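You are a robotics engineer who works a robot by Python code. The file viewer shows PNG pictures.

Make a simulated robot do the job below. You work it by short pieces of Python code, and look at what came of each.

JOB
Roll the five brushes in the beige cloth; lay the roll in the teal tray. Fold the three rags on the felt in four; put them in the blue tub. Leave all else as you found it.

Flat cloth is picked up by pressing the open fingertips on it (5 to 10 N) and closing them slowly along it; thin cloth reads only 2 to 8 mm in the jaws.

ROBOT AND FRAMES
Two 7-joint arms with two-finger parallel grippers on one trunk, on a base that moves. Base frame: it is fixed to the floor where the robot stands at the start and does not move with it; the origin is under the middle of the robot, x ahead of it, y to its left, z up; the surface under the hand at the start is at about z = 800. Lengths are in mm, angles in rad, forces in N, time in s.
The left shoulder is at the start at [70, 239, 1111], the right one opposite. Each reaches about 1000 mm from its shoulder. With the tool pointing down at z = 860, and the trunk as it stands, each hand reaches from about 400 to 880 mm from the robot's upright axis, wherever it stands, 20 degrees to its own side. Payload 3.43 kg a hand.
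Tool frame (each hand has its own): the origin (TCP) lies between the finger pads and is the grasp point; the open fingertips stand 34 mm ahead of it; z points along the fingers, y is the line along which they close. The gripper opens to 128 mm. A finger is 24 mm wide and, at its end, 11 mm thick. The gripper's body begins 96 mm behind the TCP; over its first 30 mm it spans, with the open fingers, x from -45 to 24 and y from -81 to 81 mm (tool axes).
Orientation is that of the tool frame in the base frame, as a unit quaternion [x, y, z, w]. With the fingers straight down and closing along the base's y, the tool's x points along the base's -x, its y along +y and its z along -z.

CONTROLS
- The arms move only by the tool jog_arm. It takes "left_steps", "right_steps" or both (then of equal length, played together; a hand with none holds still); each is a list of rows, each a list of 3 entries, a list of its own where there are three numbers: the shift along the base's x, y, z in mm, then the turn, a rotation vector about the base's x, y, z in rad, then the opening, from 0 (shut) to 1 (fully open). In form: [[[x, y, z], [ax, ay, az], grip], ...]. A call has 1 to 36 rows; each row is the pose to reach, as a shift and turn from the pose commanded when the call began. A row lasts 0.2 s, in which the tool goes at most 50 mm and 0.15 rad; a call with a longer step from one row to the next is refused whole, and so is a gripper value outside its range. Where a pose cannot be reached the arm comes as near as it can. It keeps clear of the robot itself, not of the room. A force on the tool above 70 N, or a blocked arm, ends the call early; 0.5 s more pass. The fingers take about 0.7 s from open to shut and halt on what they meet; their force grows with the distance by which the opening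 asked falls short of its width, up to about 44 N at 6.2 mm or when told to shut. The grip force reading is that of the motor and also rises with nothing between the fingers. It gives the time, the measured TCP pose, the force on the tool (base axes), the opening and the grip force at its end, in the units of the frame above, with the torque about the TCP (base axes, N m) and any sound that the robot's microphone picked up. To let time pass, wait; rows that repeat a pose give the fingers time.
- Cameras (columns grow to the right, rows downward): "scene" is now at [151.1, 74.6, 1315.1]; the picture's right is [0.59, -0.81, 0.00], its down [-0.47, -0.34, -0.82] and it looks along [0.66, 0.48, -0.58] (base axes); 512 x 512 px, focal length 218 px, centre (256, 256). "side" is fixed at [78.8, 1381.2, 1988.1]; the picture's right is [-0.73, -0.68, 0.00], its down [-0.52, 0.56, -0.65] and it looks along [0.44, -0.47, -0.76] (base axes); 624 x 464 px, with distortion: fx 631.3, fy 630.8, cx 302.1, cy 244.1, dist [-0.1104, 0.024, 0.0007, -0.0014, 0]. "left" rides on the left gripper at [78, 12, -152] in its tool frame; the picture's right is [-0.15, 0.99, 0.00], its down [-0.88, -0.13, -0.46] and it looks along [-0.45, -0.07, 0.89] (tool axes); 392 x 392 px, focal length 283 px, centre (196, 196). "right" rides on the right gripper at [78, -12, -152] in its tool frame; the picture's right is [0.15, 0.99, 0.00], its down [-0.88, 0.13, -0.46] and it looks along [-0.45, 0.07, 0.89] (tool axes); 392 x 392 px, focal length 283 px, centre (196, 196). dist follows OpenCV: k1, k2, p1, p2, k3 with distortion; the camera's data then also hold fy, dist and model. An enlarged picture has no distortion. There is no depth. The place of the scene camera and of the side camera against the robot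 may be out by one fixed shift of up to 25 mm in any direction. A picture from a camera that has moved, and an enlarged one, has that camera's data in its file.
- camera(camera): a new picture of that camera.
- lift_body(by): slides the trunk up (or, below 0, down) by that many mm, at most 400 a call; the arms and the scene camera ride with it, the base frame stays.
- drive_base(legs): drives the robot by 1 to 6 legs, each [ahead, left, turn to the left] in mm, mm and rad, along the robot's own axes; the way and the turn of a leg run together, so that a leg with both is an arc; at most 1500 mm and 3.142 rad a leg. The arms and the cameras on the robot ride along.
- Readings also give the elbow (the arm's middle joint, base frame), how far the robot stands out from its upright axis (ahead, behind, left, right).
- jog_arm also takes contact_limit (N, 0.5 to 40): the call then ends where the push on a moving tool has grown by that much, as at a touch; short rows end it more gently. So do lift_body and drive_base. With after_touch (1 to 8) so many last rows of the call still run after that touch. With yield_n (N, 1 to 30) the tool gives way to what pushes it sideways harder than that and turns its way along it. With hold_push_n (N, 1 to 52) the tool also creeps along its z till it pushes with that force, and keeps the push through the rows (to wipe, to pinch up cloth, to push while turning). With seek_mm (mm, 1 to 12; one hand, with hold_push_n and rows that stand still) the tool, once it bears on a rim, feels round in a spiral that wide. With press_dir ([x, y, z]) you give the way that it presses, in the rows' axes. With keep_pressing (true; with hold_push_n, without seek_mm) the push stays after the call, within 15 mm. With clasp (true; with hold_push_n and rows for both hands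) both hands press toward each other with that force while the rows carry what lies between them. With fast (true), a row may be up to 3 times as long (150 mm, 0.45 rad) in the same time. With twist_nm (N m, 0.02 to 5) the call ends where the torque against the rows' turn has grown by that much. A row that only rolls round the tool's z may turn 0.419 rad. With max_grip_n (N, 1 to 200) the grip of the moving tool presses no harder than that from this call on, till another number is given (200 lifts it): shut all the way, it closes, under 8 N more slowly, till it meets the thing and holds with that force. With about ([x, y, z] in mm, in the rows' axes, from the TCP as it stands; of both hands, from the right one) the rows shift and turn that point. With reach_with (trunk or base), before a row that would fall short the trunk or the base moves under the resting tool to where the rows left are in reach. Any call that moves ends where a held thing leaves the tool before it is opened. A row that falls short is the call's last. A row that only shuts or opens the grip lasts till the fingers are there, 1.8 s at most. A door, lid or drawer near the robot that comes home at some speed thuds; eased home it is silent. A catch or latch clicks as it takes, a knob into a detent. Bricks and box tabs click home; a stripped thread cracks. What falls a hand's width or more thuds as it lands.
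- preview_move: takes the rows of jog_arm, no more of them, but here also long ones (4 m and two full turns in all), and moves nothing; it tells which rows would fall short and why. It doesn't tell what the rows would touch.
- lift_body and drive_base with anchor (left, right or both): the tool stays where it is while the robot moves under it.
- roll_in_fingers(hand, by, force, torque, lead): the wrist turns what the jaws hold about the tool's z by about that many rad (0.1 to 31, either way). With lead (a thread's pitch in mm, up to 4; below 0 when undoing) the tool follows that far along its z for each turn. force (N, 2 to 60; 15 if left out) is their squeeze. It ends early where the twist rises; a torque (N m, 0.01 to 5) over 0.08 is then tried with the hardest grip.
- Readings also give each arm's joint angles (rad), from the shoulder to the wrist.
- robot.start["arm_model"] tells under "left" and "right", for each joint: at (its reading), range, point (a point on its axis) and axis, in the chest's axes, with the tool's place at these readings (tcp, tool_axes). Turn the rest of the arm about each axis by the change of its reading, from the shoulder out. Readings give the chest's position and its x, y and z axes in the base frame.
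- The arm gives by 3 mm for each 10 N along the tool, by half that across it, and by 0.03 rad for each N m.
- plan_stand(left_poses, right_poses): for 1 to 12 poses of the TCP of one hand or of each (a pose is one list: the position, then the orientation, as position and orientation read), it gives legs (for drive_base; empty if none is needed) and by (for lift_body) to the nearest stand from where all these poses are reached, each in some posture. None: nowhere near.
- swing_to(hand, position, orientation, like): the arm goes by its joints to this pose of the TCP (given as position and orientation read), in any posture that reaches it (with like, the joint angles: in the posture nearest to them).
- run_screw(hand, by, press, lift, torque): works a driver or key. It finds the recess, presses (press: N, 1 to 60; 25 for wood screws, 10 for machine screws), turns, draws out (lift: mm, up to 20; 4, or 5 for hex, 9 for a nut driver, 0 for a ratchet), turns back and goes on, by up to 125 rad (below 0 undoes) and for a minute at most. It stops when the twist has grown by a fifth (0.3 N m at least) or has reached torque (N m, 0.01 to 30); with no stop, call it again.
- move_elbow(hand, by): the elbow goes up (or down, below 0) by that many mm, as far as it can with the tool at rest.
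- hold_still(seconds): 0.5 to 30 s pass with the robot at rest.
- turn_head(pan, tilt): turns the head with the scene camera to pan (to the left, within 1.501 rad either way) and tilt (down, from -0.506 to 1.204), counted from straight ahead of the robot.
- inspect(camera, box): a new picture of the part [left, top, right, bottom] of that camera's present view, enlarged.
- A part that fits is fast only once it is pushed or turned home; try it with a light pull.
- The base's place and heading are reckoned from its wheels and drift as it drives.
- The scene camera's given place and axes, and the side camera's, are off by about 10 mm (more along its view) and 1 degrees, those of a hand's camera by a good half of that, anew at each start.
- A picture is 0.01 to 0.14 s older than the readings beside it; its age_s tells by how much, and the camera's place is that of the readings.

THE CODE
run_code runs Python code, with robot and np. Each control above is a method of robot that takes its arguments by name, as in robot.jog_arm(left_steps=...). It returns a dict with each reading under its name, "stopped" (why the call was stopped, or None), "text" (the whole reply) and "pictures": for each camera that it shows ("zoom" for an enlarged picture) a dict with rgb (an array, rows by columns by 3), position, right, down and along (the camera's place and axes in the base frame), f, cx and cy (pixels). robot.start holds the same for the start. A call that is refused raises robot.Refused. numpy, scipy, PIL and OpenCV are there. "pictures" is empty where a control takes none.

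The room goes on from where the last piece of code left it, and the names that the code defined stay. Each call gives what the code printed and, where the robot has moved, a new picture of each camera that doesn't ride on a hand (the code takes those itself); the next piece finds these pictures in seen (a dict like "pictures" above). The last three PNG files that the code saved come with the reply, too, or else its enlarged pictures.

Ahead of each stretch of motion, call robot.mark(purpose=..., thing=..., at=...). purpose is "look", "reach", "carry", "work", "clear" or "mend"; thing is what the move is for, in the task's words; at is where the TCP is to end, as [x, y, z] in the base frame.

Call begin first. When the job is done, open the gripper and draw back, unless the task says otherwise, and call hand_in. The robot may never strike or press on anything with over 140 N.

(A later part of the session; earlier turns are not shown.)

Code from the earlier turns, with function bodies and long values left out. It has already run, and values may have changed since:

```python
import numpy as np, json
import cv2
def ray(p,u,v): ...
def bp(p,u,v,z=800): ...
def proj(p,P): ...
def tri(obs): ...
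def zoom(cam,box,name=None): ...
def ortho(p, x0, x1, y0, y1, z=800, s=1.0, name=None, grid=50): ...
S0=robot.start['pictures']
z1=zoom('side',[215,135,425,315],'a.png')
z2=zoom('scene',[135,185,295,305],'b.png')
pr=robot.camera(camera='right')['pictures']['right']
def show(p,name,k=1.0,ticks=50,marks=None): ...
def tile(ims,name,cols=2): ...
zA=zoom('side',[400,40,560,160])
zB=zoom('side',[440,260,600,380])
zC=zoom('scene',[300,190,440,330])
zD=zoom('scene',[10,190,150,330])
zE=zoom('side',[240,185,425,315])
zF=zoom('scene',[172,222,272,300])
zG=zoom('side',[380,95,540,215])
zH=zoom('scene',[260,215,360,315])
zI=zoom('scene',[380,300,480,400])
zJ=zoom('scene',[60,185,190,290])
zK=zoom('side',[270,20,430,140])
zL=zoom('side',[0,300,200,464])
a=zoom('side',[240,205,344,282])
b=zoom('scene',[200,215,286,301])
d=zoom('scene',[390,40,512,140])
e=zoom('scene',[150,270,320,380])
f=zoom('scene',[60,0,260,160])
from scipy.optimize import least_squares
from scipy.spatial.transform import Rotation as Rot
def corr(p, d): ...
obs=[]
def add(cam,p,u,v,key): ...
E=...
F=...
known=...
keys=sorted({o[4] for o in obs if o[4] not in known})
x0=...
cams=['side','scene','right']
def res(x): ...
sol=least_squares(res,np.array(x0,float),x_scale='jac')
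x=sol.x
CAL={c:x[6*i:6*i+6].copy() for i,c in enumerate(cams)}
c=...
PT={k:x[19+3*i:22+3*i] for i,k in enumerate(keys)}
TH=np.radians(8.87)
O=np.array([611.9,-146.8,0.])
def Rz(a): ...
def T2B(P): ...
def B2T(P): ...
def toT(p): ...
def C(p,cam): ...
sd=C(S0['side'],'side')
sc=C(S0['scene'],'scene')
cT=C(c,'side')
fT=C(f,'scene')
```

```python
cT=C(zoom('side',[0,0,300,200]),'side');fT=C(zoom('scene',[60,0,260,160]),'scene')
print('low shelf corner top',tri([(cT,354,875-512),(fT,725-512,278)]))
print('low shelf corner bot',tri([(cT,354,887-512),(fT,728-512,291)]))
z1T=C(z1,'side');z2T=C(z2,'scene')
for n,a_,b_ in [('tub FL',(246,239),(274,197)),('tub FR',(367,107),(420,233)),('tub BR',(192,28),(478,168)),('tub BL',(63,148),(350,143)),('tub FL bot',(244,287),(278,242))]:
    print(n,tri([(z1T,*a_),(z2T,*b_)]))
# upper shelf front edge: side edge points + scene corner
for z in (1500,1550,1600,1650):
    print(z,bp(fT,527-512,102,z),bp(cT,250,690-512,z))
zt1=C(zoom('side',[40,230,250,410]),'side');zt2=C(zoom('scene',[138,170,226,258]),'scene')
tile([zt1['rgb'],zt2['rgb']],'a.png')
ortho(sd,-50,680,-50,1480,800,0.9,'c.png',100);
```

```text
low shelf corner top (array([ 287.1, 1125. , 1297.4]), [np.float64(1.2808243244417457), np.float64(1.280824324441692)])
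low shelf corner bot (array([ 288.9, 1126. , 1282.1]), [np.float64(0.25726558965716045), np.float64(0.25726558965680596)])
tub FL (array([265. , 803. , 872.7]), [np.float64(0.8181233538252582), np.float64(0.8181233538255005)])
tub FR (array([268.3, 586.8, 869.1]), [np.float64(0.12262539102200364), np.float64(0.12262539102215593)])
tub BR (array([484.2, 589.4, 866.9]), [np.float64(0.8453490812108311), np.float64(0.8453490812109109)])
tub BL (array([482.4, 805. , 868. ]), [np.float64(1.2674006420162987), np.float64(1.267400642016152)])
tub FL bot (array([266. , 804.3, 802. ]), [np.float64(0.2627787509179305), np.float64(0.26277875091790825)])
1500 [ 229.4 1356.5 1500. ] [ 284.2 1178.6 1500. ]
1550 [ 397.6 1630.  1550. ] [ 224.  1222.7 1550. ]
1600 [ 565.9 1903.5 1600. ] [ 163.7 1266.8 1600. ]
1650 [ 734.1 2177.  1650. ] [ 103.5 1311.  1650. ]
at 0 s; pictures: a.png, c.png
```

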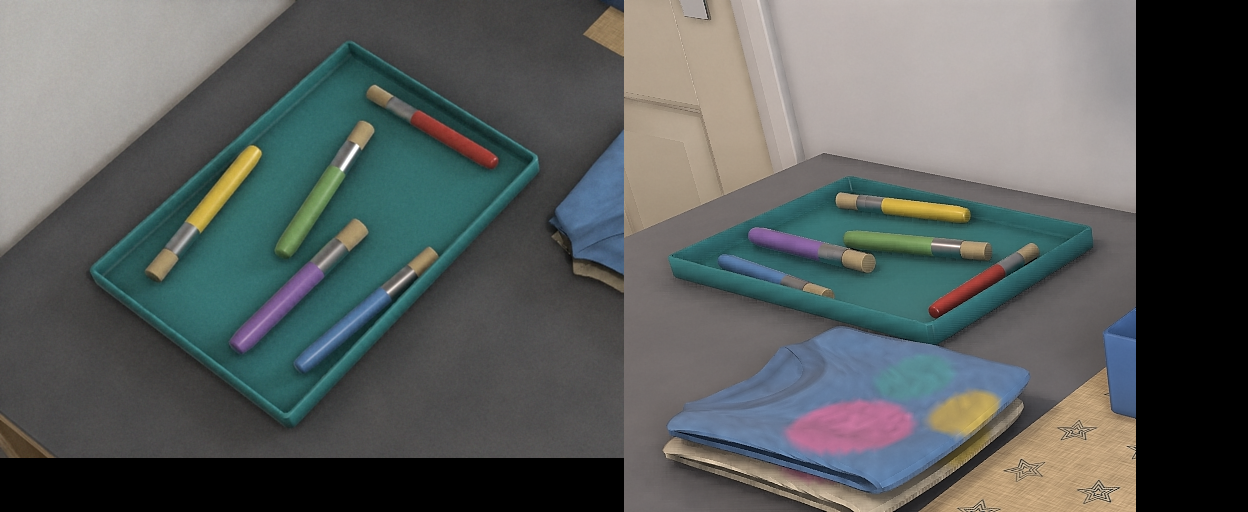

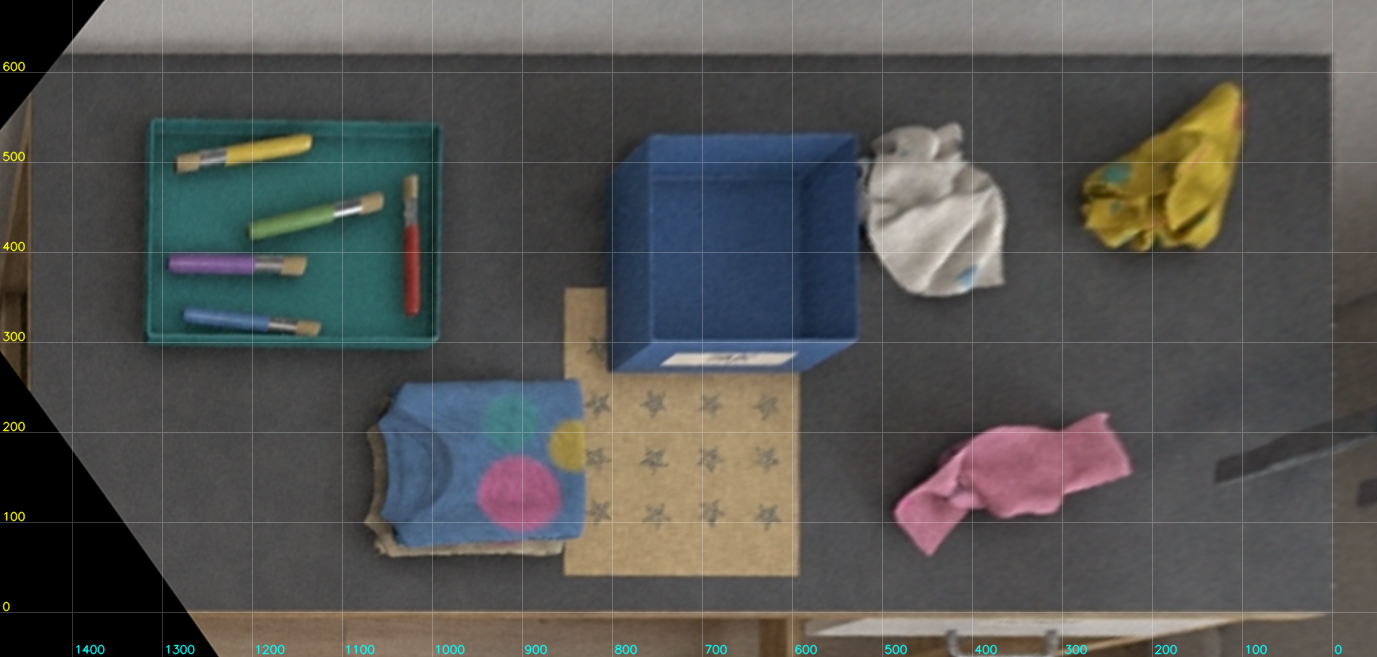

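```python
# brushes: handle end, bristle end
BR={'yellow':((256,150),(154,276),(968-624,215),(838-624,200)),
    'green':((282,253),(367,125),(847-624,238),(987-624,251)),
    'purple':((237,346),(361,224),(752-624,235),(869-624,263)),
    'blue':((299,367),(434,251),(722-624,259),(830-624,293)),
    'red':((496,163),(370,91),(933-624,312),(1037-624,248))}
for k,(a1,b1,a2,b2) in BR.items():
    A,ea=tri([(zt1,*a1),(zt2,*a2)]);B_,eb=tri([(zt1,*b1),(zt2,*b2)])
    print(k,A,B_,round(ea[0],1),round(eb[0],1),'len',round(np.linalg.norm(A-B_)))
for n,a_,b_ in [('tray FR',(538,157),(932-624,323)),('tray BR',(349,42),(1092-624,226)),('tray BL',(91,271),(849-624,176)),('tray FL',(289,419),(668-624,255))]:
    print(n,tri([(zt1,*a_),(zt2,*b_)]))
print('right wall skirting',bp(sd,505,170,0),bp(sd,620,207,0))
print('scene skirting',bp(sc,455,381,0),bp(sc,510,398,0))
print('cabinet',bp(sc,66,283,0),bp(sc,2,320,0))
print('legs',bp(sc,357,461,0),bp(sc,137,339,0),bp(sd,459,281,0))
g=zoom('side',[380,130,624,464],'a.png')
ortho(sd,-1100,300,-600,1500,0,0.5,'b.png',100);
```

```text
yellow [ 512.6 1141.7  814.3] [ 485.5 1288.4  816.2] 0.7 0.5 len 149
green [ 412.9 1208.8  815.9] [ 446.4 1064.4  816.5] 0.1 0.5 len 148
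purple [ 377.3 1296.2  817.5] [ 376.9 1147.7  816.1] 1.1 0.5 len 149
blue [ 323.4 1280.   816.1] [ 307.5 1131.3  816.9] 0.2 1.3 len 150
red [ 323.5 1027.6  814. ] [ 476.  1030.   812.7] 0.1 1.5 len 152
tray FR (array([ 294.1, 1003.3,  821. ]), [np.float64(1.2636206926523943), np.float64(1.2636206926525508)])
tray BR (array([ 528. , 1001. ,  820.8]), [np.float64(1.61455706344477), np.float64(1.6145570634447424)])
tray BL (array([ 531.6, 1316.2,  821.1]), [np.float64(0.9778499745271014), np.float64(0.9778499745271713)])
tray FL (array([ 295.7, 1319.1,  822.5]), [np.float64(1.4772797539261107), np.float64(1.4772797539262446)])
right wall skirting [ 115.2 -686.8    0. ] [-412.8 -774.9    0. ]
scene skirting [ 627.4 -456.     0. ] [ 649.1 -700.6    0. ]
cabinet [ 134.6 2482.8    0. ] [-315.  2464.9    0. ]
legs [16.8 12.8  0. ] [  16.1 1419.3    0. ] [15.6 25.   0. ]
at 0 s; pictures: a.png, b.png
```

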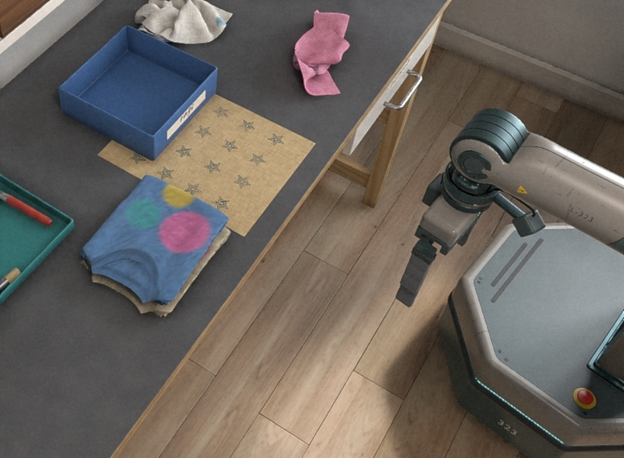

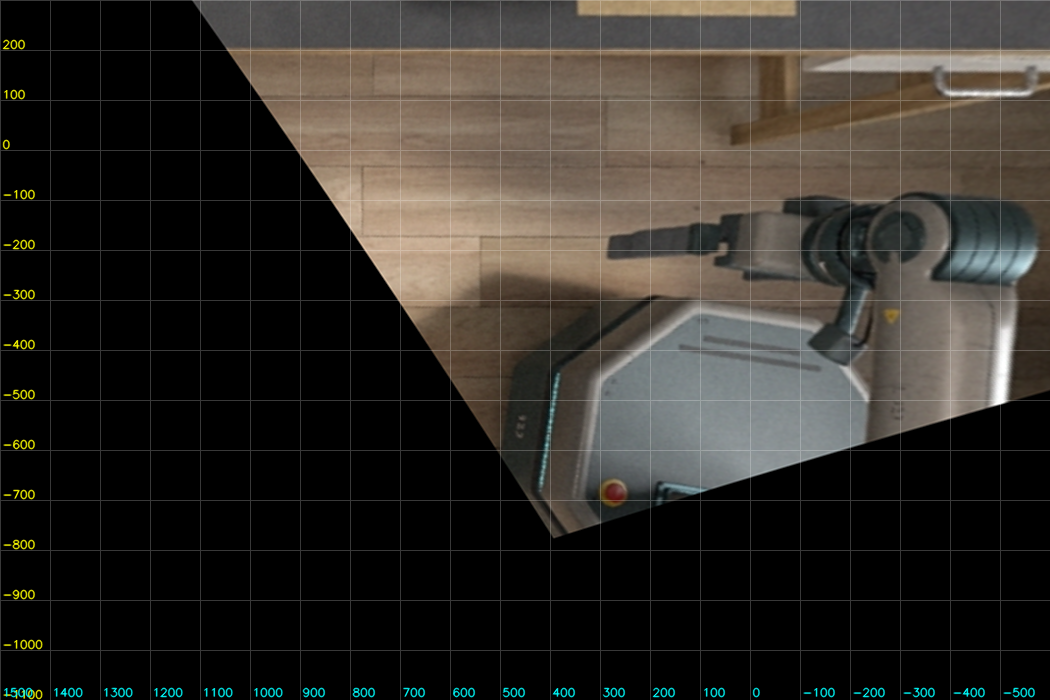

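```python
R0=np.diag([-1.,1,-1])
def Rx(a): return Rot.from_rotvec([a,0,0]).as_matrix()
def Ry(a): return Rot.from_rotvec([0,a,0]).as_matrix()
def ori(yaw,pitch=0,roll=0):
    # table frame; yaw deg about z, then pitch deg about v (+: body leans to +u), roll about u (+: body leans to -v)
    return Rx(np.radians(roll))@Ry(np.radians(pitch))@Rz(np.radians(yaw))@R0
def poseB(P,R): return list(T2B(P))+list(Rot.from_matrix(Rz(TH)@R).as_quat())
AM=robot.start['arm_model']
def fk(hand,q):
    m=AM[hand];R=np.eye(3);t=np.zeros(3);pts=[]
    for i in range(7):
        a=np.array(m['axis'][i]);a/=np.linalg.norm(a);p=np.array(m['point'][i])
        pts.append(R@p+t)
        Ri=Rot.from_rotvec(a*(q[i]-m['at'][i])).as_matrix()
        t=R@(p-Ri@p)+t;R=R@Ri
    return R@np.array(m['tcp'])+t,R@np.array(m['tool_axes']).T,np.array(pts)
Lp=[poseB([500,1210,838],ori(-80)),poseB([315,1205,838],ori(-96)),poseB([400,1029,838],ori(0)),poseB([55,800,834],ori(-90)),poseB([345,800,834],ori(-90)),poseB([410,1160,850],ori(-90))]
Rp=[poseB([267,695,865],ori(90)),poseB([390,695,870],ori(90)),poseB([55,640,834],ori(90)),poseB([345,640,834],ori(90))]
r=robot.plan_stand(left_poses=Lp,right_poses=Rp);print(r['text'])
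for h in('left','right'):
    P,R,pts=fk(h,AM[h]['at']);print(h,P,np.linalg.norm(pts[3]-pts[1]),np.linalg.norm(pts[5]-pts[3]),np.linalg.norm(P-pts[5]))
    q=list(AM[h]['at']);
    for e in (0.035,.2,.4,.6):
        q[3]=e;P,R,pts=fk(h,q);print(e,np.linalg.norm(pts[5]-pts[1]))
```

```text
legs: [[300.0, 675.0, 0.0]]
by: 200.0
left [219.8 659.1 -93.4] 429.61724825709683 338.2241268744736 236.0056143399983
0.035 766.0479266598563
0.2 767.7708688707008
0.4 762.9583714448165
0.6 750.6337257714442
right [ 652.7  104.4 -118.7] 429.57265974454197 338.15350064726516 236.00307201390407
0.035 765.9244895994177
0.2 767.6573387977355
0.4 762.8579490166875
0.6 750.5474881017736
at 0 s; pictures: scene, side
```

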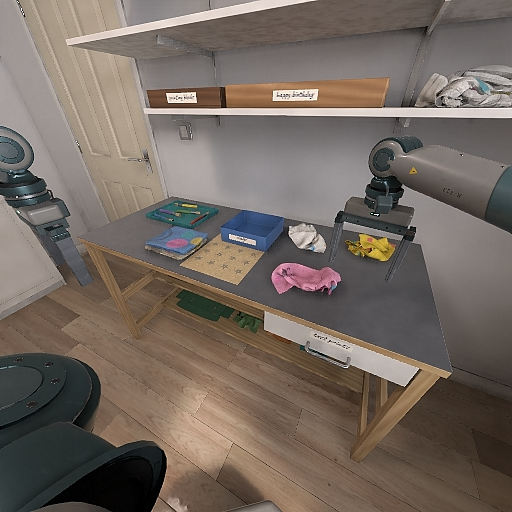

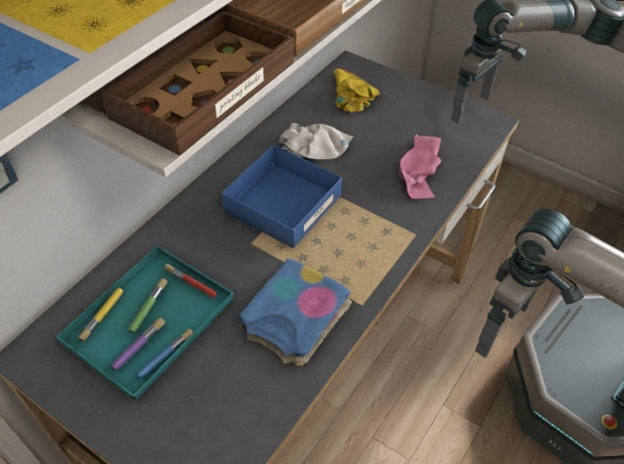

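```python
def bpu(p,u_,v_,ax,val):
    d=ray(p,u_,v_);o=np.array(p['position']);return o+d*(val-o[ax])/d[ax]
w=bpu(fT,920-512,322,0,615);print('bracket at wall',w,'front low',bpu(fT,800-512,307,1,w[1]))
dT=C(zoom('scene',[390,40,512,140]),'scene')
w=bpu(dT,655-624,945-512,0,615);print('right bracket at wall',w,'front low',bpu(dT,693-624,920-512,1,w[1]))
def ik(hand,P,R,q0,ez=None):
    lo,hi=np.array(AM[hand]['range']).T
    def f(q):
        p,r,pts=fk(hand,q)
        e=list(p-P)+list(300*Rot.from_matrix(r@R.T).as_rotvec())+list(0.5*(q-q0))
        if ez is not None: e.append(0.1*(pts[3][2]-ez))
        return e
    s=least_squares(f,np.clip(q0,lo+1e-3,hi-1e-3),bounds=(lo,hi));p,r,pts=fk(hand,s.x)
    return s.x,np.linalg.norm(p-P),pts[3]
AX=np.array([-305,835,1110.5])
for P in ([267,695,945],[267,695,865],[390,695,875],[55,640,834],[345,640,834]):
    q,e,el=ik('right',np.array(P)-AX,ori(90),np.array([1.2,1.0,-1.2,1.6,1.6,-1.6,-0.8]),60)
    print(P,np.round(q,2).tolist(),round(e,1),el+AX)
for P in ([377,1222,930],[499,1215,838],[235,722,850],[55,800,834]):
    q,e,el=ik('left',np.array(P)-AX,ori(-90),np.array([1.2,1.0,-1.2,1.6,1.6,-1.6,-0.8]),60)
    print(P,np.round(q,2).tolist(),round(e,1),el+AX)
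```

```text
bracket at wall [ 615.  1003.5 1224.3] front low [ 306.3 1003.5 1262.2]
right bracket at wall [ 615.   225.9 1222.3] front low [ 331.8  225.9 1258.5]
[267, 695, 945] [1.73, 0.58, -1.61, 1.84, 1.72, -1.59, -0.31] 0.0 [ 133.1  384.7 1170.4]
[267, 695, 865] [1.75, 0.56, -1.85, 1.86, 1.67, -1.35, -0.31] 0.0 [ 136.5  390.9 1170.4]
[390, 695, 875] [1.74, 0.41, -1.88, 1.37, 1.78, -1.37, -0.65] 0.0 [ 163.3  451.3 1170.3]
[55, 640, 834] [1.79, 0.76, -2.01, 2.51, 1.46, -1.28, 0.16] 7.2 [  88.6  320.  1170.3]
[345, 640, 834] [1.76, 0.55, -2.0, 1.59, 1.74, -1.25, -0.6] 0.0 [ 137.5  392.6 1170.3]
[377, 1222, 930] [1.78, 0.83, -1.78, 1.37, 1.72, -1.54, -1.04] 0.0 [  70.6 1364.9 1170.3]
[499, 1215, 838] [1.74, 0.34, -2.57, 0.59, 2.48, -1.25, -1.56] 0.3 [ 170.5 1197.9 1154.6]
[235, 722, 850] [1.73, 0.01, -1.84, 1.58, 1.73, -1.3, -0.05] 0.0 [ 187.  1046.  1170.4]
[55, 800, 834] [1.73, 0.13, -1.85, 2.24, 1.54, -1.27, 0.52] 0.0 [ 187.1 1094.7 1170.4]
at 0 s; pictures: 035_zoom.png
```

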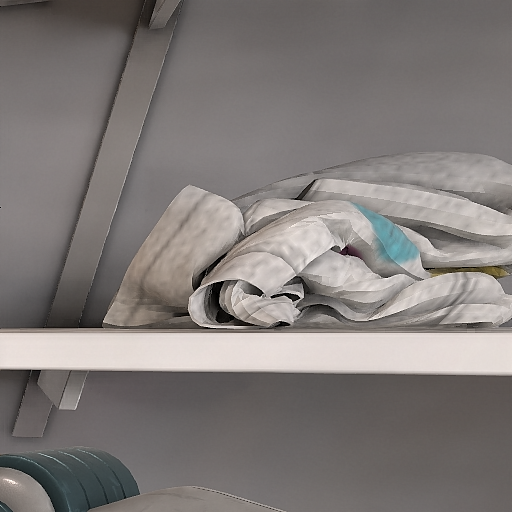

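```python
from scipy.spatial.transform import Slerp
ST={k:v for k,v in robot.start.items() if k!='pictures'}
GR={'left':1.0,'right':1.0}
def upd(r):
    for k,v in r.items():
        if k not in('pictures',): ST[k]=v
    return r
def cur(h):
    return B2T(ST[h+'_position']),Rz(TH).T@Rot.from_quat(ST[h+'_orientation']).as_matrix()
def rep(hs=('left','right')):
    for h in hs:
        P,R=cur(h)
        print(h,'P',P,'x',np.round(R[:,0],2).tolist(),'z',np.round(R[:,2],2).tolist(),'gap',ST[h+'_finger_gap'],'gf',ST[h+'_gripper_force'],'F',np.array(ST[h+'_contact_force'])@Rz(TH),'elb',B2T(ST[h+'_elbow']),'q',np.round(ST[h+'_joint angles'],2).tolist())
    print('stopped:',ST.get('stopped'),'| clock',ST.get('clock'),'| chest z',ST['chest position'][2])
def dense(h,wps,blend):
    # wps: list of (P,R,gap_mm); None keeps the value
    P,R=cur(h);g=GR[h];K=[(P,R,g)]
    for w in wps:
        P=np.array(w[0],float) if w[0] is not None else P
        R=w[1] if len(w)>1 and w[1] is not None else R
        g=w[2]/128 if len(w)>2 and w[2] is not None else g
        K.append((P,R,g))
    Ps=[];Rs=[];Gs=[]
    for a,b in zip(K[:-1],K[1:]):
        rv=Rot.from_matrix(b[1]@a[1].T).as_rotvec()
        n=max(2,int(max(np.linalg.norm(b[0]-a[0]),np.linalg.norm(rv)*330,abs(b[2]-a[2])*100)))
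        t=np.arange(n)/n
        Ps+=list(a[0]+np.outer(t,b[0]-a[0]));Gs+=list(a[2]+t*(b[2]-a[2]))
        Rs+=list((Rot.from_rotvec(np.outer(t,rv))*Rot.from_matrix(a[1])).as_matrix())
    Ps.append(K[-1][0]);Rs.append(K[-1][1]);Gs.append(K[-1][2])
    Ps=np.array(Ps)
    if blend>0 and len(K)>2:
        Q=Ps.copy();N=len(Ps)
        for i in range(N):
            w=int(min(blend,i,N-1-i));Q[i]=Ps[i-w:i+w+1].mean(0)
        Ps=Q
    return Ps,np.array(Rs),np.array(Gs)
def mkrows(h,Ps,Rs,Gs):
    P0,R0_=cur(h);rows=[]
    for P,R,g in zip(Ps,Rs,Gs):
        rv=Rz(TH)@Rot.from_matrix(R@R0_.T).as_rotvec()
        rows.append([[float(x) for x in Rz(TH)@(P-P0)],[float(x) for x in rv],float(np.clip(g,0,1))])
    return rows
def plan(left=None,right=None,step=42,blend=20,ease=True,hold=0):
    D={h:dense(h,w,blend) for h,w in(('left',left),('right',right)) if w}
    L=max(len(d[0]) for d in D.values())
    n=int(np.ceil(L/step))+(1 if ease and L>step*1.5 else 0)
    w=np.ones(n)
    if ease and n>2: w[0]=w[-1]=.5
    t=np.cumsum(w)/w.sum();out={}
    for h,(Ps,Rs,Gs) in D.items():
        idx=np.round(t*(len(Ps)-1)).astype(int).tolist()+[len(Ps)-1]*hold
        out[h+'_steps']=mkrows(h,Ps[idx],Rs[idx],Gs[idx])
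    return out
def jog(out,**kw):
    r=upd(robot.jog_arm(**out,**kw))
    for h in('left','right'):
        if h+'_steps' in out: GR[h]=out[h+'_steps'][-1][2]
    if r['stopped']: print('STOP:',r['stopped'])
    return r
def go(left=None,right=None,step=42,blend=20,ease=True,hold=0,**kw):
    return jog(plan(left,right,step,blend,ease,hold),**kw)
def prev(left=None,right=None,**kw):
    o=plan(left,right,**kw);print(len(list(o.values())[0]),'rows:',robot.preview_move(**o)['text'])
def mark(purpose,thing,at): robot.mark(purpose=purpose,thing=thing,at=[float(x) for x in T2B(at)])
AX=np.array([-325,860,0.])
def relT(P,R):
    return B2T(np.array(P)-AX+[2.8,.6,0]),Rz(TH).T@R
Pr,Rr=relT([267,695,945],ori(90));Pl,Rl=relT([377,1222,930],ori(-90))
q,e,el=ik('right',np.array([267,695,945-1110.5])-AX,ori(90),np.array([1.6,.6,-1.6,1.8,1.7,-1.6,-0.3]),40);print(q,e,el)
prev(left=[(Pl,Rl,50)])
mark('reach','blue tub',[267,695,945])
try:
    pb=poseB(Pr,Rr)
    r=upd(robot.swing_to(hand='right',position=pb[:3],orientation=pb[3:],like=[float(x) for x in q]));print(r['text'])
except robot.Refused as ex: print('refused',ex)
```

```text
[ 1.7  0.6 -1.5  1.8  1.7 -1.7 -0.4] 0.0001121267075469876 [ 433.9 -462.3   40. ]
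15 rows: every row is in reach
clock: 7.5
left_position: [225.4, 664.8, 1012.0]
left_orientation: [0.0, 1.0, -0.001, -0.001]
left_contact_force: [0.6, -0.2, 0.5]
left_torque: [0.05, 0.12, 0.0]
left_finger_gap: 128.1
left_gripper_force: 0.2
left_joint angles: [1.033, 2.175, -0.974, 2.011, 1.897, -1.567, -0.075]
left_elbow: [-111.0, 607.0, 1240.0]
right_position: [594.5, -164.5, 944.6]
right_orientation: [0.707, -0.707, 0.001, 0.001]
right_contact_force: [0.4, 0.6, 0.2]
right_torque: [-0.08, 0.09, 0.02]
right_finger_gap: 128.1
right_gripper_force: 0.1
right_joint angles: [1.714, 0.623, -1.581, 1.799, 1.698, -1.616, -0.393]
right_elbow: [433.0, -463.0, 1163.0]
trunk travel left (down, up): [-591.0, 349.0]
robot x, y, heading: [2.8, 0.6, 0.001]
stands out: [680.0, 300.0, 750.0, 530.0]
chest position: [2.6, 1.5, 1110.5]
chest axes: [[1.0, 0.0, -0.0023], [0.0, 1.0, -0.0013], [0.0023, 0.0013, 1.0]]
head pan, tilt: [0.63, 0.611]
at 7 s; pictures: scene, side
```

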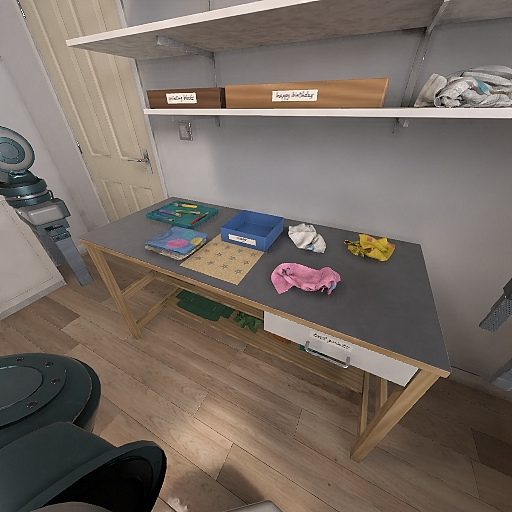

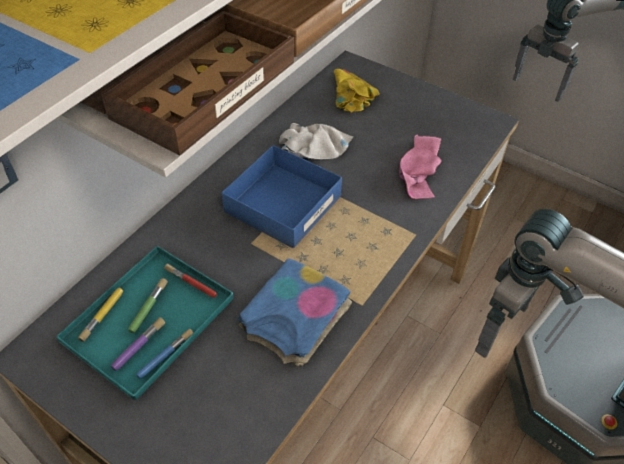

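```python
mark('reach','brushes',[377,1222,930])
go(left=[(Pl,Rl,50)]);rep()
def drive_to(uv,head=0.0,**kw):
    x,y,hd=ST['robot x, y, heading'];d=T2B([uv[0],uv[1],0])[:2]-[x,y];th=TH+head-hd
    a=Rz(-hd-th/2)[:2,:2]@d/np.sinc(th/2/np.pi)
    r=upd(robot.drive_base(legs=[[float(a[0]),float(a[1]),float(th)]],**kw))
    x,y,hd=ST['robot x, y, heading'];print('robot at',B2T([x,y,0]),np.degrees(hd-TH),r['stopped']);return r
```

```text
left P [168.9 487.9 930.5] x [0.16, 0.99, 0.0] z [0.0, 0.0, -1.0] gap 50.2 gf 0.2 F [0.2 0.4 0.4] elb [-104.3  679.9 1093. ] q [1.48, 0.75, -1.25, 1.34, 1.44, -1.81, -1.01]
right P [-19.6 -15.2 945. ] x [-0.15, -0.99, 0.0] z [-0.0, -0.0, -1.0] gap 128.1 gf 0.0 F [0.2 0.7 0. ] elb [-225.7 -285.8 1165. ] q [1.72, 0.62, -1.58, 1.81, 1.7, -1.62, -0.39]
stopped: None | clock 11.7 | chest z 1111.4
at 12 s; pictures: scene, side
```

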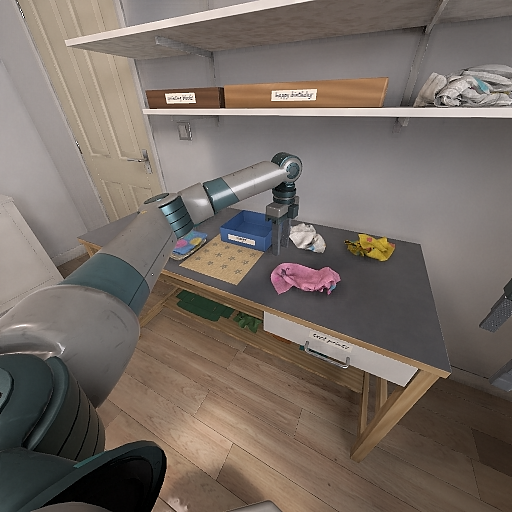

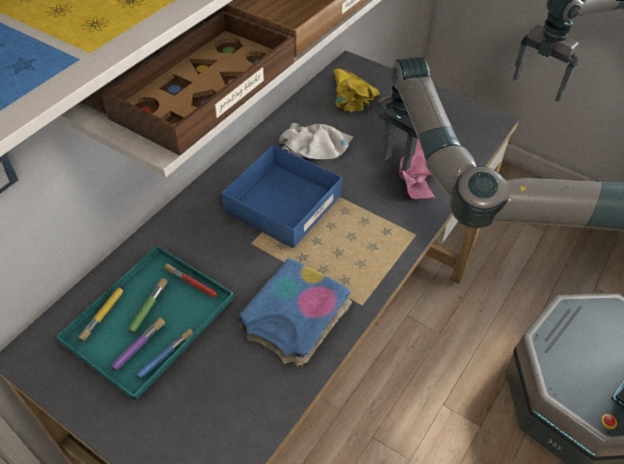

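```python
PL0=robot.camera(camera='left')['pictures']['left'];PR0=robot.camera(camera='right')['pictures']['right']
mark('reach','blue tub',[267,695,945])
drive_to(AX[:2])
upd(robot.turn_head(pan=0.0,tilt=0.95));rep()
PL1=robot.camera(camera='left')['pictures']['left'];PR1=robot.camera(camera='right')['pictures']['right']
tile([show(p,'t.png',1.6) for p in (PL0,PR0,PL1,PR1)],'a.png')
import os;os.remove('t.png')
```

```text
robot at [-334.3  863.7    0. ] 1.0994656352763235 None
left P [ 363.1 1242.   931.4] x [-0.01, 1.0, 0.0] z [0.0, 0.0, -1.0] gap 50.2 gf 0.1 F [-0.3  0.1  0.8] elb [  61.4 1384.9 1094. ] q [1.48, 0.75, -1.25, 1.34, 1.44, -1.81, -1.01]
right P [262.5 714.3 945.1] x [0.01, -1.0, 0.0] z [-0.0, -0.0, -1.0] gap 128.1 gf 0.0 F [ 0.1  0.4 -0.1] elb [ 105.1  412.5 1165. ] q [1.72, 0.62, -1.58, 1.81, 1.7, -1.62, -0.39]
stopped: None | clock 17.3 | chest z 1111.4
at 17 s; pictures: scene, side, a.png
```

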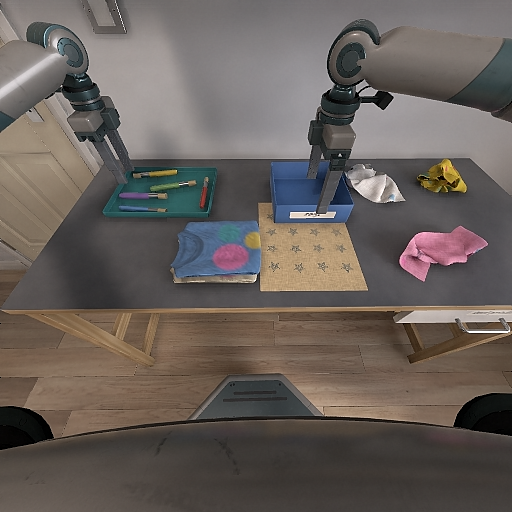

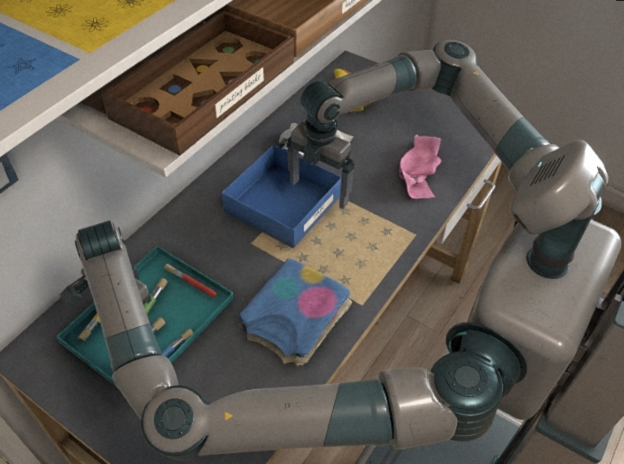

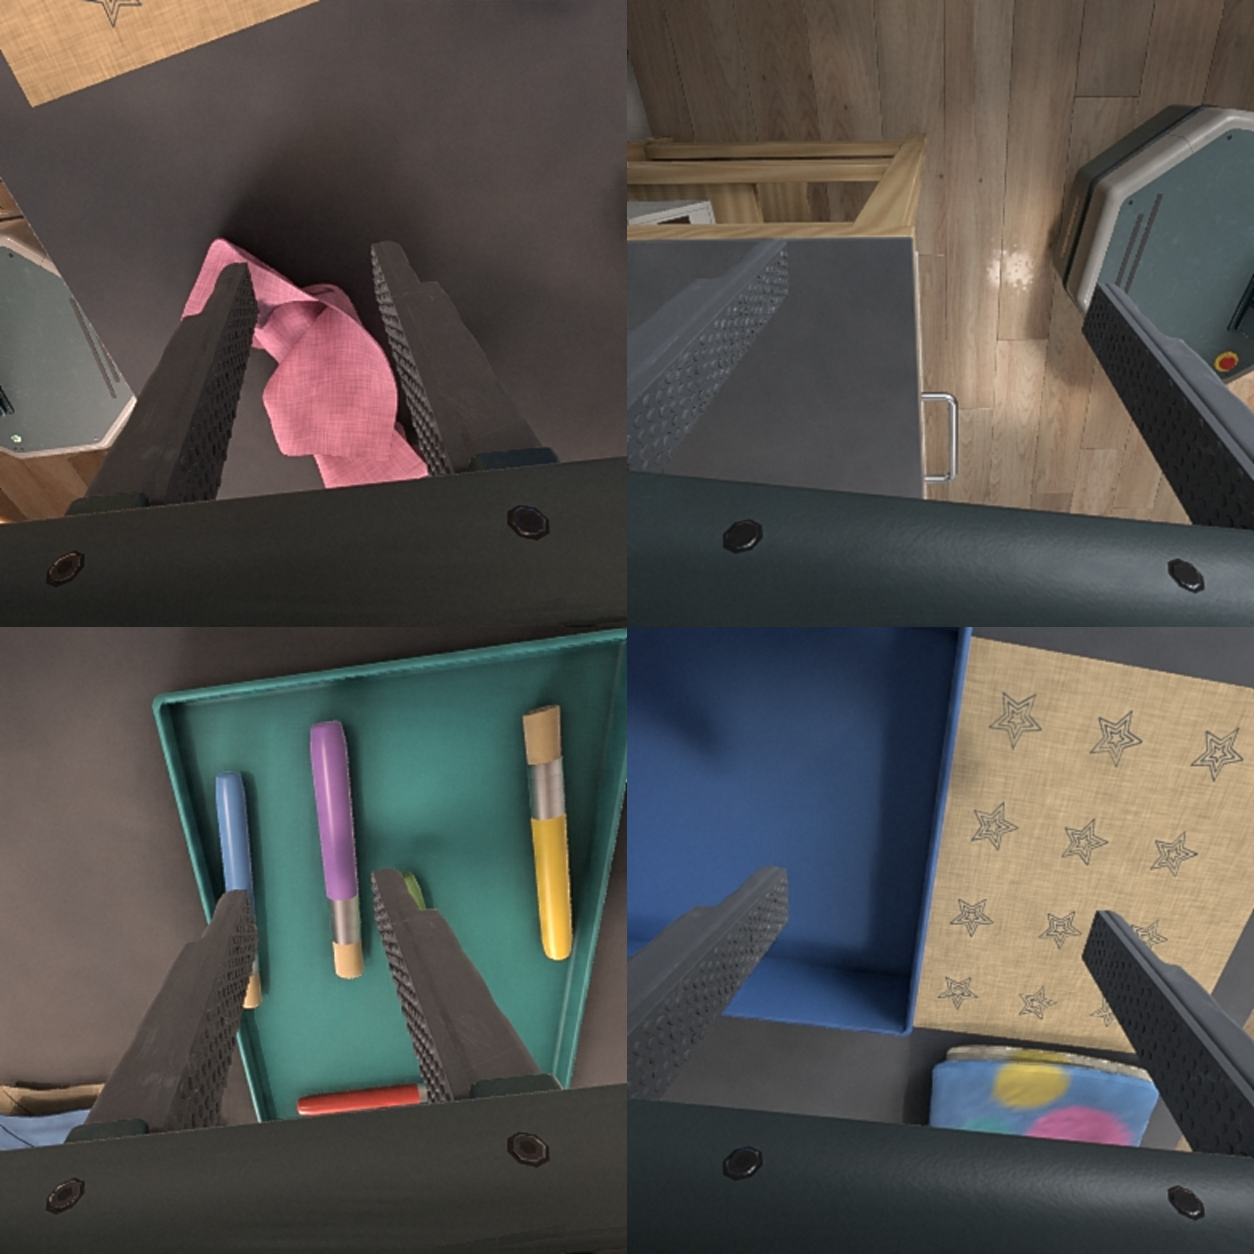

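```python
def sh(p,k=1.0,marks=None):
    im=p['rgb']
    im=cv2.resize(im,None,fx=k,fy=k,interpolation=cv2.INTER_CUBIC) if k!=1 else im.copy()
    im=np.ascontiguousarray(im)
    if marks is not None:
        for q in proj(p,marks):
            cv2.drawMarker(im,(int(round(q[0]*k-.5)),int(round(q[1]*k-.5))),(255,0,0),cv2.MARKER_CROSS,10,1)
    return im
def tipsB(h,gap=None):
    P=np.array(ST[h+'_position']);R=Rot.from_quat(ST[h+'_orientation']).as_matrix();g=(gap or ST[h+'_finger_gap'])/2
    return np.array([P+R@[x,y,34] for y in(-g,g) for x in(12,-12)])
n1=zoom('scene',[250,190,380,320]);n2=zoom('scene',[95,135,225,265])
n3=zoom('right',[60,120,160,220]);n4=zoom('right',[260,150,360,250]);n5=zoom('left',[120,130,270,230])
n6=zoom('side',[270,130,374,215])
tile([sh(n1,marks=tipsB('right')),sh(n2,marks=tipsB('left')),sh(n6),sh(n5,1.3,tipsB('left')),sh(n3,1.3,tipsB('right')),sh(n4,1.3,tipsB('right'))],'a.png')
n7=zoom('scene',[0,240,100,340]);n8=zoom('scene',[420,120,512,212])
PL1z=zoom('left',[80,0,392,312]);PR1z=zoom('right',[130,0,392,262])
tile([sh(PL1z,1.6),sh(PR1z,1.6),sh(n7),sh(n8)],'b.png')
print(n5['rgb'].shape,PL1z['rgb'].shape)
```

```text
(392, 392, 3) (392, 392, 3)
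at 17 s; pictures: a.png, b.png
```

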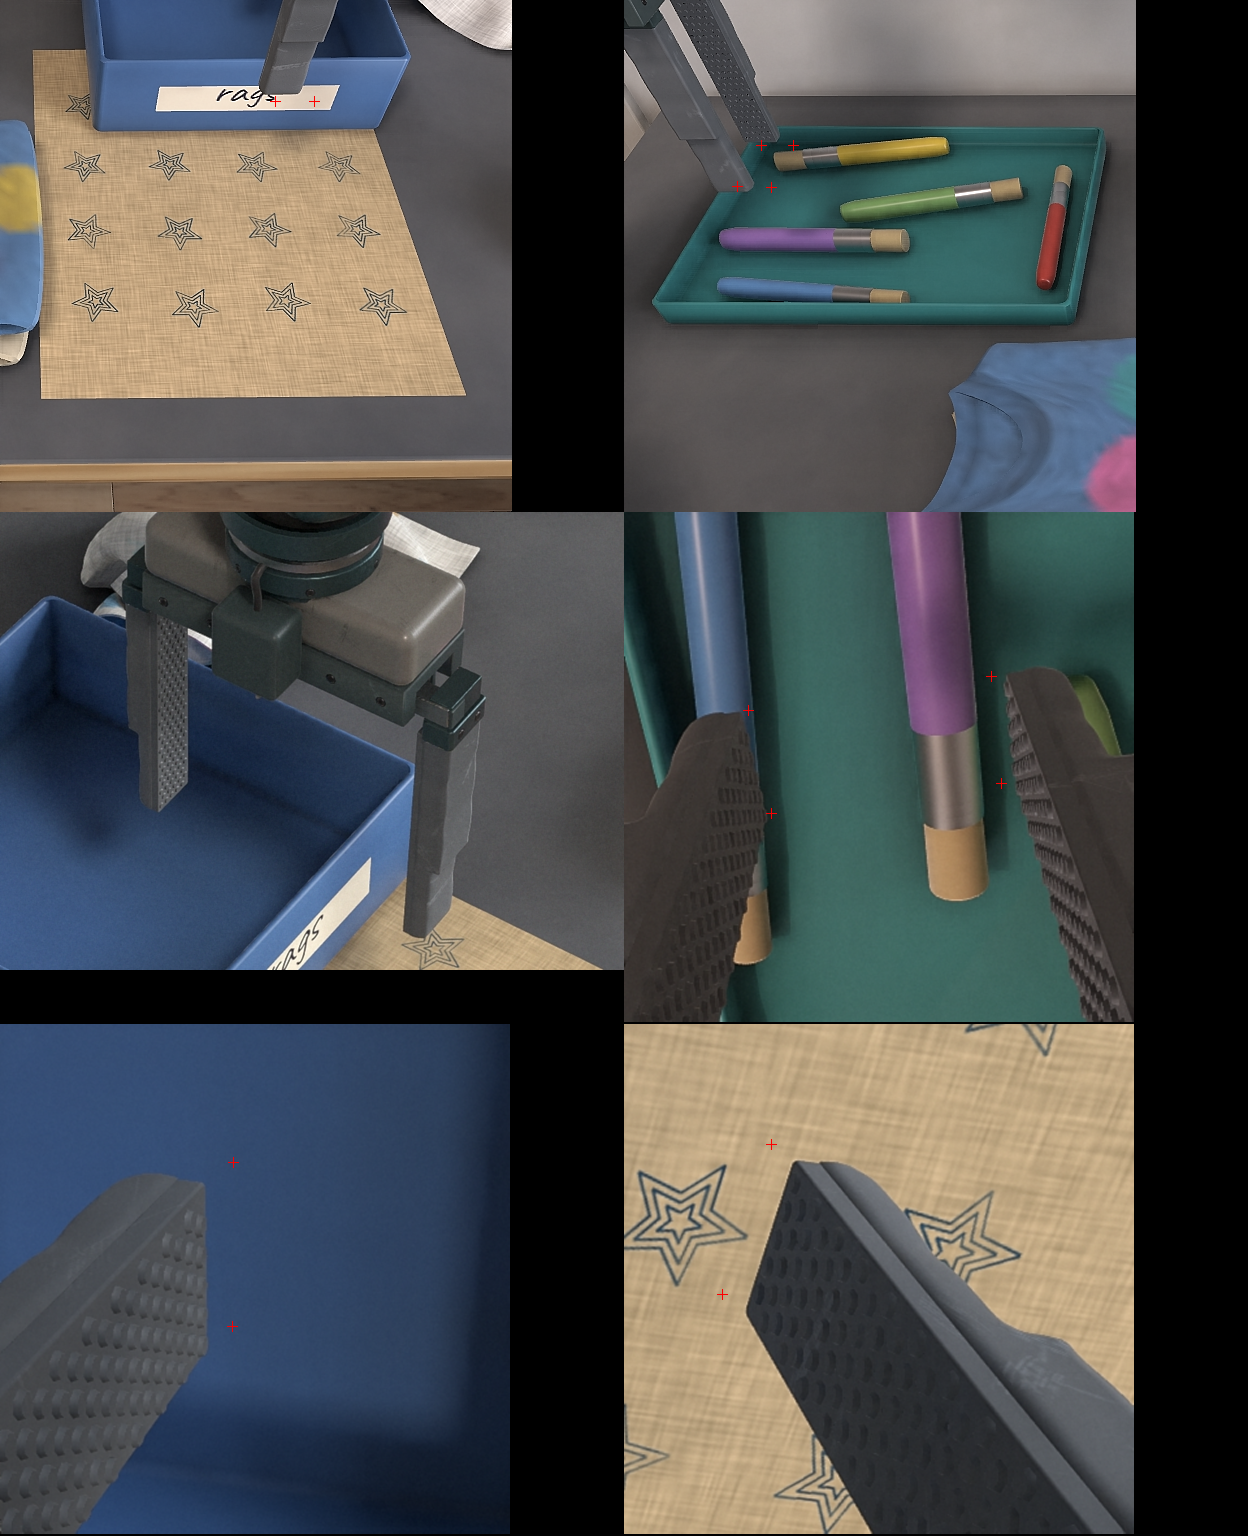

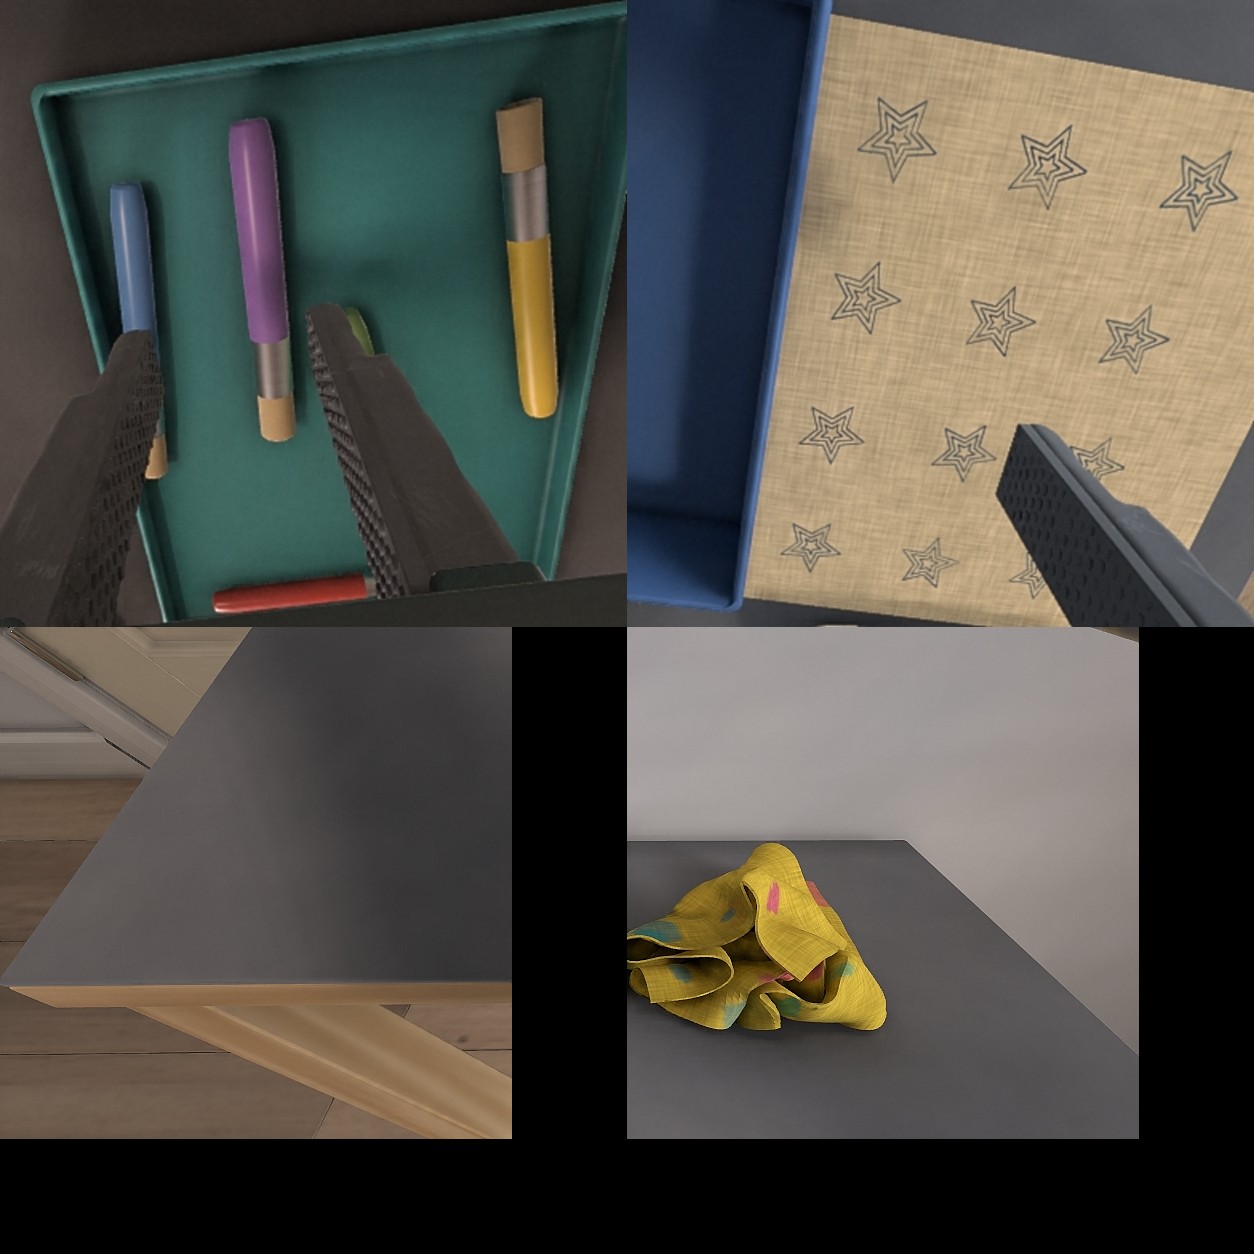

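```python
OB=[(0,)+o for o in obs]   # epoch, cam, pic, u, v, key
KN={k:(0,np.array(v)) for k,v in known.items()}
def A(e,cam,p,u,v,k): OB.append((e,cam,p,u,v,k))
for k,(u,v) in dict(c0=(466,395),c1=(41.5,398.5),c2=(382,305),c3=(287,301),c4=(195,307),c5=(96,301),c6=(357,231),c7=(268,230),c8=(179,232),c9=(88,231),c10=(339,166),c11=(256,166),c12=(170,165),c13=(84,166),cFL=(33,49.5)).items(): A(1,'scene',n1,u,v,k)
A(0,'side',zE,37.5,207,'cFL')
for k,(u,v) in dict(c10=(897,137),c6=(1046,167),c2=(1198,191),c11=(866,298),c7=(1000,322),c3=(1133,340),c12=(831,432),c8=(964,451),c13=(811,546),c9=(929,563)).items(): A(1,'right',PR1z,(u-627+.5)/1.6,(v+.5)/1.6,k)
A(1,'scene',n7,2,359,'tFL');A(1,'scene',n8,279,213,'tBR')
A(0,'left',PL0,33/1.6,106.5/1.6,'c0');A(0,'right',PR0,(914-627)/1.6,238/1.6,'tFR')
A(1,'left',PL1z,37/1.6,91/1.6,'yFL');A(1,'scene',n2,655-624,301,'yFL');A(0,'side',zoom('side',[40,230,250,410]),289,419,'yFL');A(0,'scene',None,0,0,'x');OB.pop()
# brush handle/ferrule borders are not points on the axis; use tub rim corner instead
A(1,'right',PR1z,(738-627)/1.6,607/1.6,'uFL');A(1,'scene',n1,101,58,'uFL');A(0,'side',z1,246,239,'uFL');A(0,'scene',z2,274,197,'uFL')
A(1,'side',n6,479,548-512,'wh')
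def toolpt(h,p):
    return np.array(ST[h+'_position'])+Rot.from_quat(ST[h+'_orientation']).as_matrix()@np.array(p)
KN['r1']=(1,toolpt('right',[12,-64,34]));KN['r2']=(1,toolpt('right',[-12,-64,34]));KN['r3']=(1,toolpt('right',[12,64,34]));KN['r4']=(1,toolpt('right',[-12,64,34]))
A(1,'right',n3,206/1.3,(1183-1024)/1.3,'r1');A(1,'right',n3,207/1.3,(1352-1024)/1.3,'r2')
A(1,'right',n4,(795-624)/1.3,(1160-1024)/1.3,'r3');A(1,'right',n4,(746-624)/1.3,(1313-1024)/1.3,'r4')
A(1,'side',n6,159,812-512,'r2');A(1,'side',n6,188,783-512,'r1')
KN['r5']=(1,toolpt('right',[0,75,34]));A(1,'scene',n1,280,95,'r5')
KN['l1']=(1,toolpt('left',[12,-25.1,34]));KN['l3']=(1,toolpt('left',[12,25.1,34]))
A(1,'left',n5,(741-624)/1.3,(712-512)/1.3,'l1');A(1,'left',n5,(1005-624)/1.3,(677-512)/1.3,'l3')
KN['l4']=(1,toolpt('left',[-12,25.1,34]));A(1,'scene',n2,780-624,141,'l4')
KN['l5']=(1,toolpt('left',[0,-36,34]));A(1,'scene',n2,734-624,191,'l5')
keys=sorted({o[5] for o in OB if o[5] not in KN});cams=['side','scene','right','left']
TH0,O0=TH,O.copy()
def camT(p,cam,cal,shift,fr):
    q=corr(p,cal[cam]);th,o=fr
    if cam=='scene': q['position']=q['position']+shift
    q['position']=(q['position']-o)@Rz(th)
    for k in('right','down','along'): q[k]=q[k]@Rz(th)
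    return q
def unpack(x):
    cal={c:x[6*i:6*i+6] for i,c in enumerate(cams)}
    fr=[(TH0+x[27+3*e],O0+[x[28+3*e],x[29+3*e],0]) for e in range(2)]
    return cal,x[24:27],fr,x[33],{k:x[34+3*i:37+3*i] for i,k in enumerate(keys)}
def res(x):
    cal,shift,fr,z,pt=unpack(x);r=[]
    for e,cam,p,u,v,k in OB:
        P=(KN[k][1]-fr[KN[k][0]][1])@Rz(fr[KN[k][0]][0]) if k in KN else pt[k]
        q=camT(p,cam,cal,shift,(TH0,O0) if cam=='side' else fr[e])
        dist=np.linalg.norm(P-q['position'])
        s=np.hypot(1.0,(1.0 if k in KN and cam in('side','scene') else .4)*p['f']/dist)
        r+=list((proj(q,P)[0]-[u,v])/s)
    for k in keys:
        if k[0] in'ct': r.append((pt[k][2]-z)/.6)
    r+=[pt['tFR'][0]*2,pt['tFR'][1]*2,pt['tFL'][0],pt['tBR'][1]]
    r+=list(x[0:3]/20)+list(x[3:6]/.015)+list(x[6:9]/7)+list(x[9:12]/.015)+list(x[12:15]/4)+list(x[15:18]/.008)+list(x[18:21]/4)+list(x[21:24]/.008)+list(x[24:27]/12)+[(z-800)/4]
    return np.array(r)
x0=[0.]*33+[800]
for k in keys:
    o=[o for o in OB if o[5]==k][0];x0+=list(bp(toT(o[2]),o[3],o[4],{'y':822,'u':870}.get(k[0],800)))
sol=least_squares(res,np.array(x0),x_scale='jac',loss='soft_l1')
CAL,SHIFT,FR,ZT,PT=unpack(sol.x)
for c_ in cams: print(c_,CAL[c_][:3],np.round(np.degrees(CAL[c_][3:]),2).tolist())
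print('shift',SHIFT,'frames',[(round(np.degrees(f_[0]),2),f_[1]) for f_ in FR],'z',ZT,'rms',np.sqrt(np.mean(sol.fun**2)))
for o,r_ in zip(OB,sol.fun[:2*len(OB)].reshape(-1,2)):
    if np.abs(r_).max()>1.5: print(o[0],o[1],o[5],r_)
for k in keys: print(k,PT[k],end='; ')
```

```text
side [  1.3  10.9 -14.5] [-0.55, 0.07, -0.54]
scene [ 4.9 13.5  0. ] [0.74, 0.76, 0.93]
right [-0.6 -2.9  9.1] [0.11, 0.12, 0.59]
left [-0.9 -1.6 14.1] [0.15, 0.04, 0.07]
shift [-5.9  3.9 -0.6] frames [(np.float64(8.68), array([ 611.1, -147.7,    0. ])), (np.float64(9.11), array([ 613.7, -141.2,    0. ]))] z 798.6991229013498 rms 0.7158370369248357
0 scene tFL [-0.8 -1.7]
1 scene yFL [-0.   2.3]
0 side yFL [-1.7 -2.5]
1 right uFL [-0.   1.8]
1 scene uFL [4.  0.5]
1 scene l4 [-2.1  0.1]
c0 [ 41.3 593.5 798.7]; c1 [ 41.7 853.3 798.7]; c10 [231.  628.4 798.6]; c11 [230.9 690.5 798.9]; c12 [233.7 753.9 798.5]; c13 [232.8 816.8 798.7]; c2 [108.  628.8 798.7]; c3 [111.  691.  798.8]; c4 [107.2 752.3 798.7]; c5 [112.6 815.9 798.6]; c6 [170.7 630.  798.6]; c7 [171.1 692.1 798.8]; c8 [170.  754.5 798.7]; c9 [171.  818.6 798.9]; cFL [361.9 853.3 798.8]; pk [ 63.1 448.1 798.9]; tBL [ 623.5 1450.4  798.7]; tBR [622.7   0.2 798.6]; tFL [   0.1 1444.3  798.6]; tFR [ -0.   -0.1 798.5]; uFL [267.2 805.1 870.8]; wh [365.8 368.2 801.3]; yFL [ 300.2 1322.8  818.6];
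at 17 s; pictures: 058_zoom.png
```

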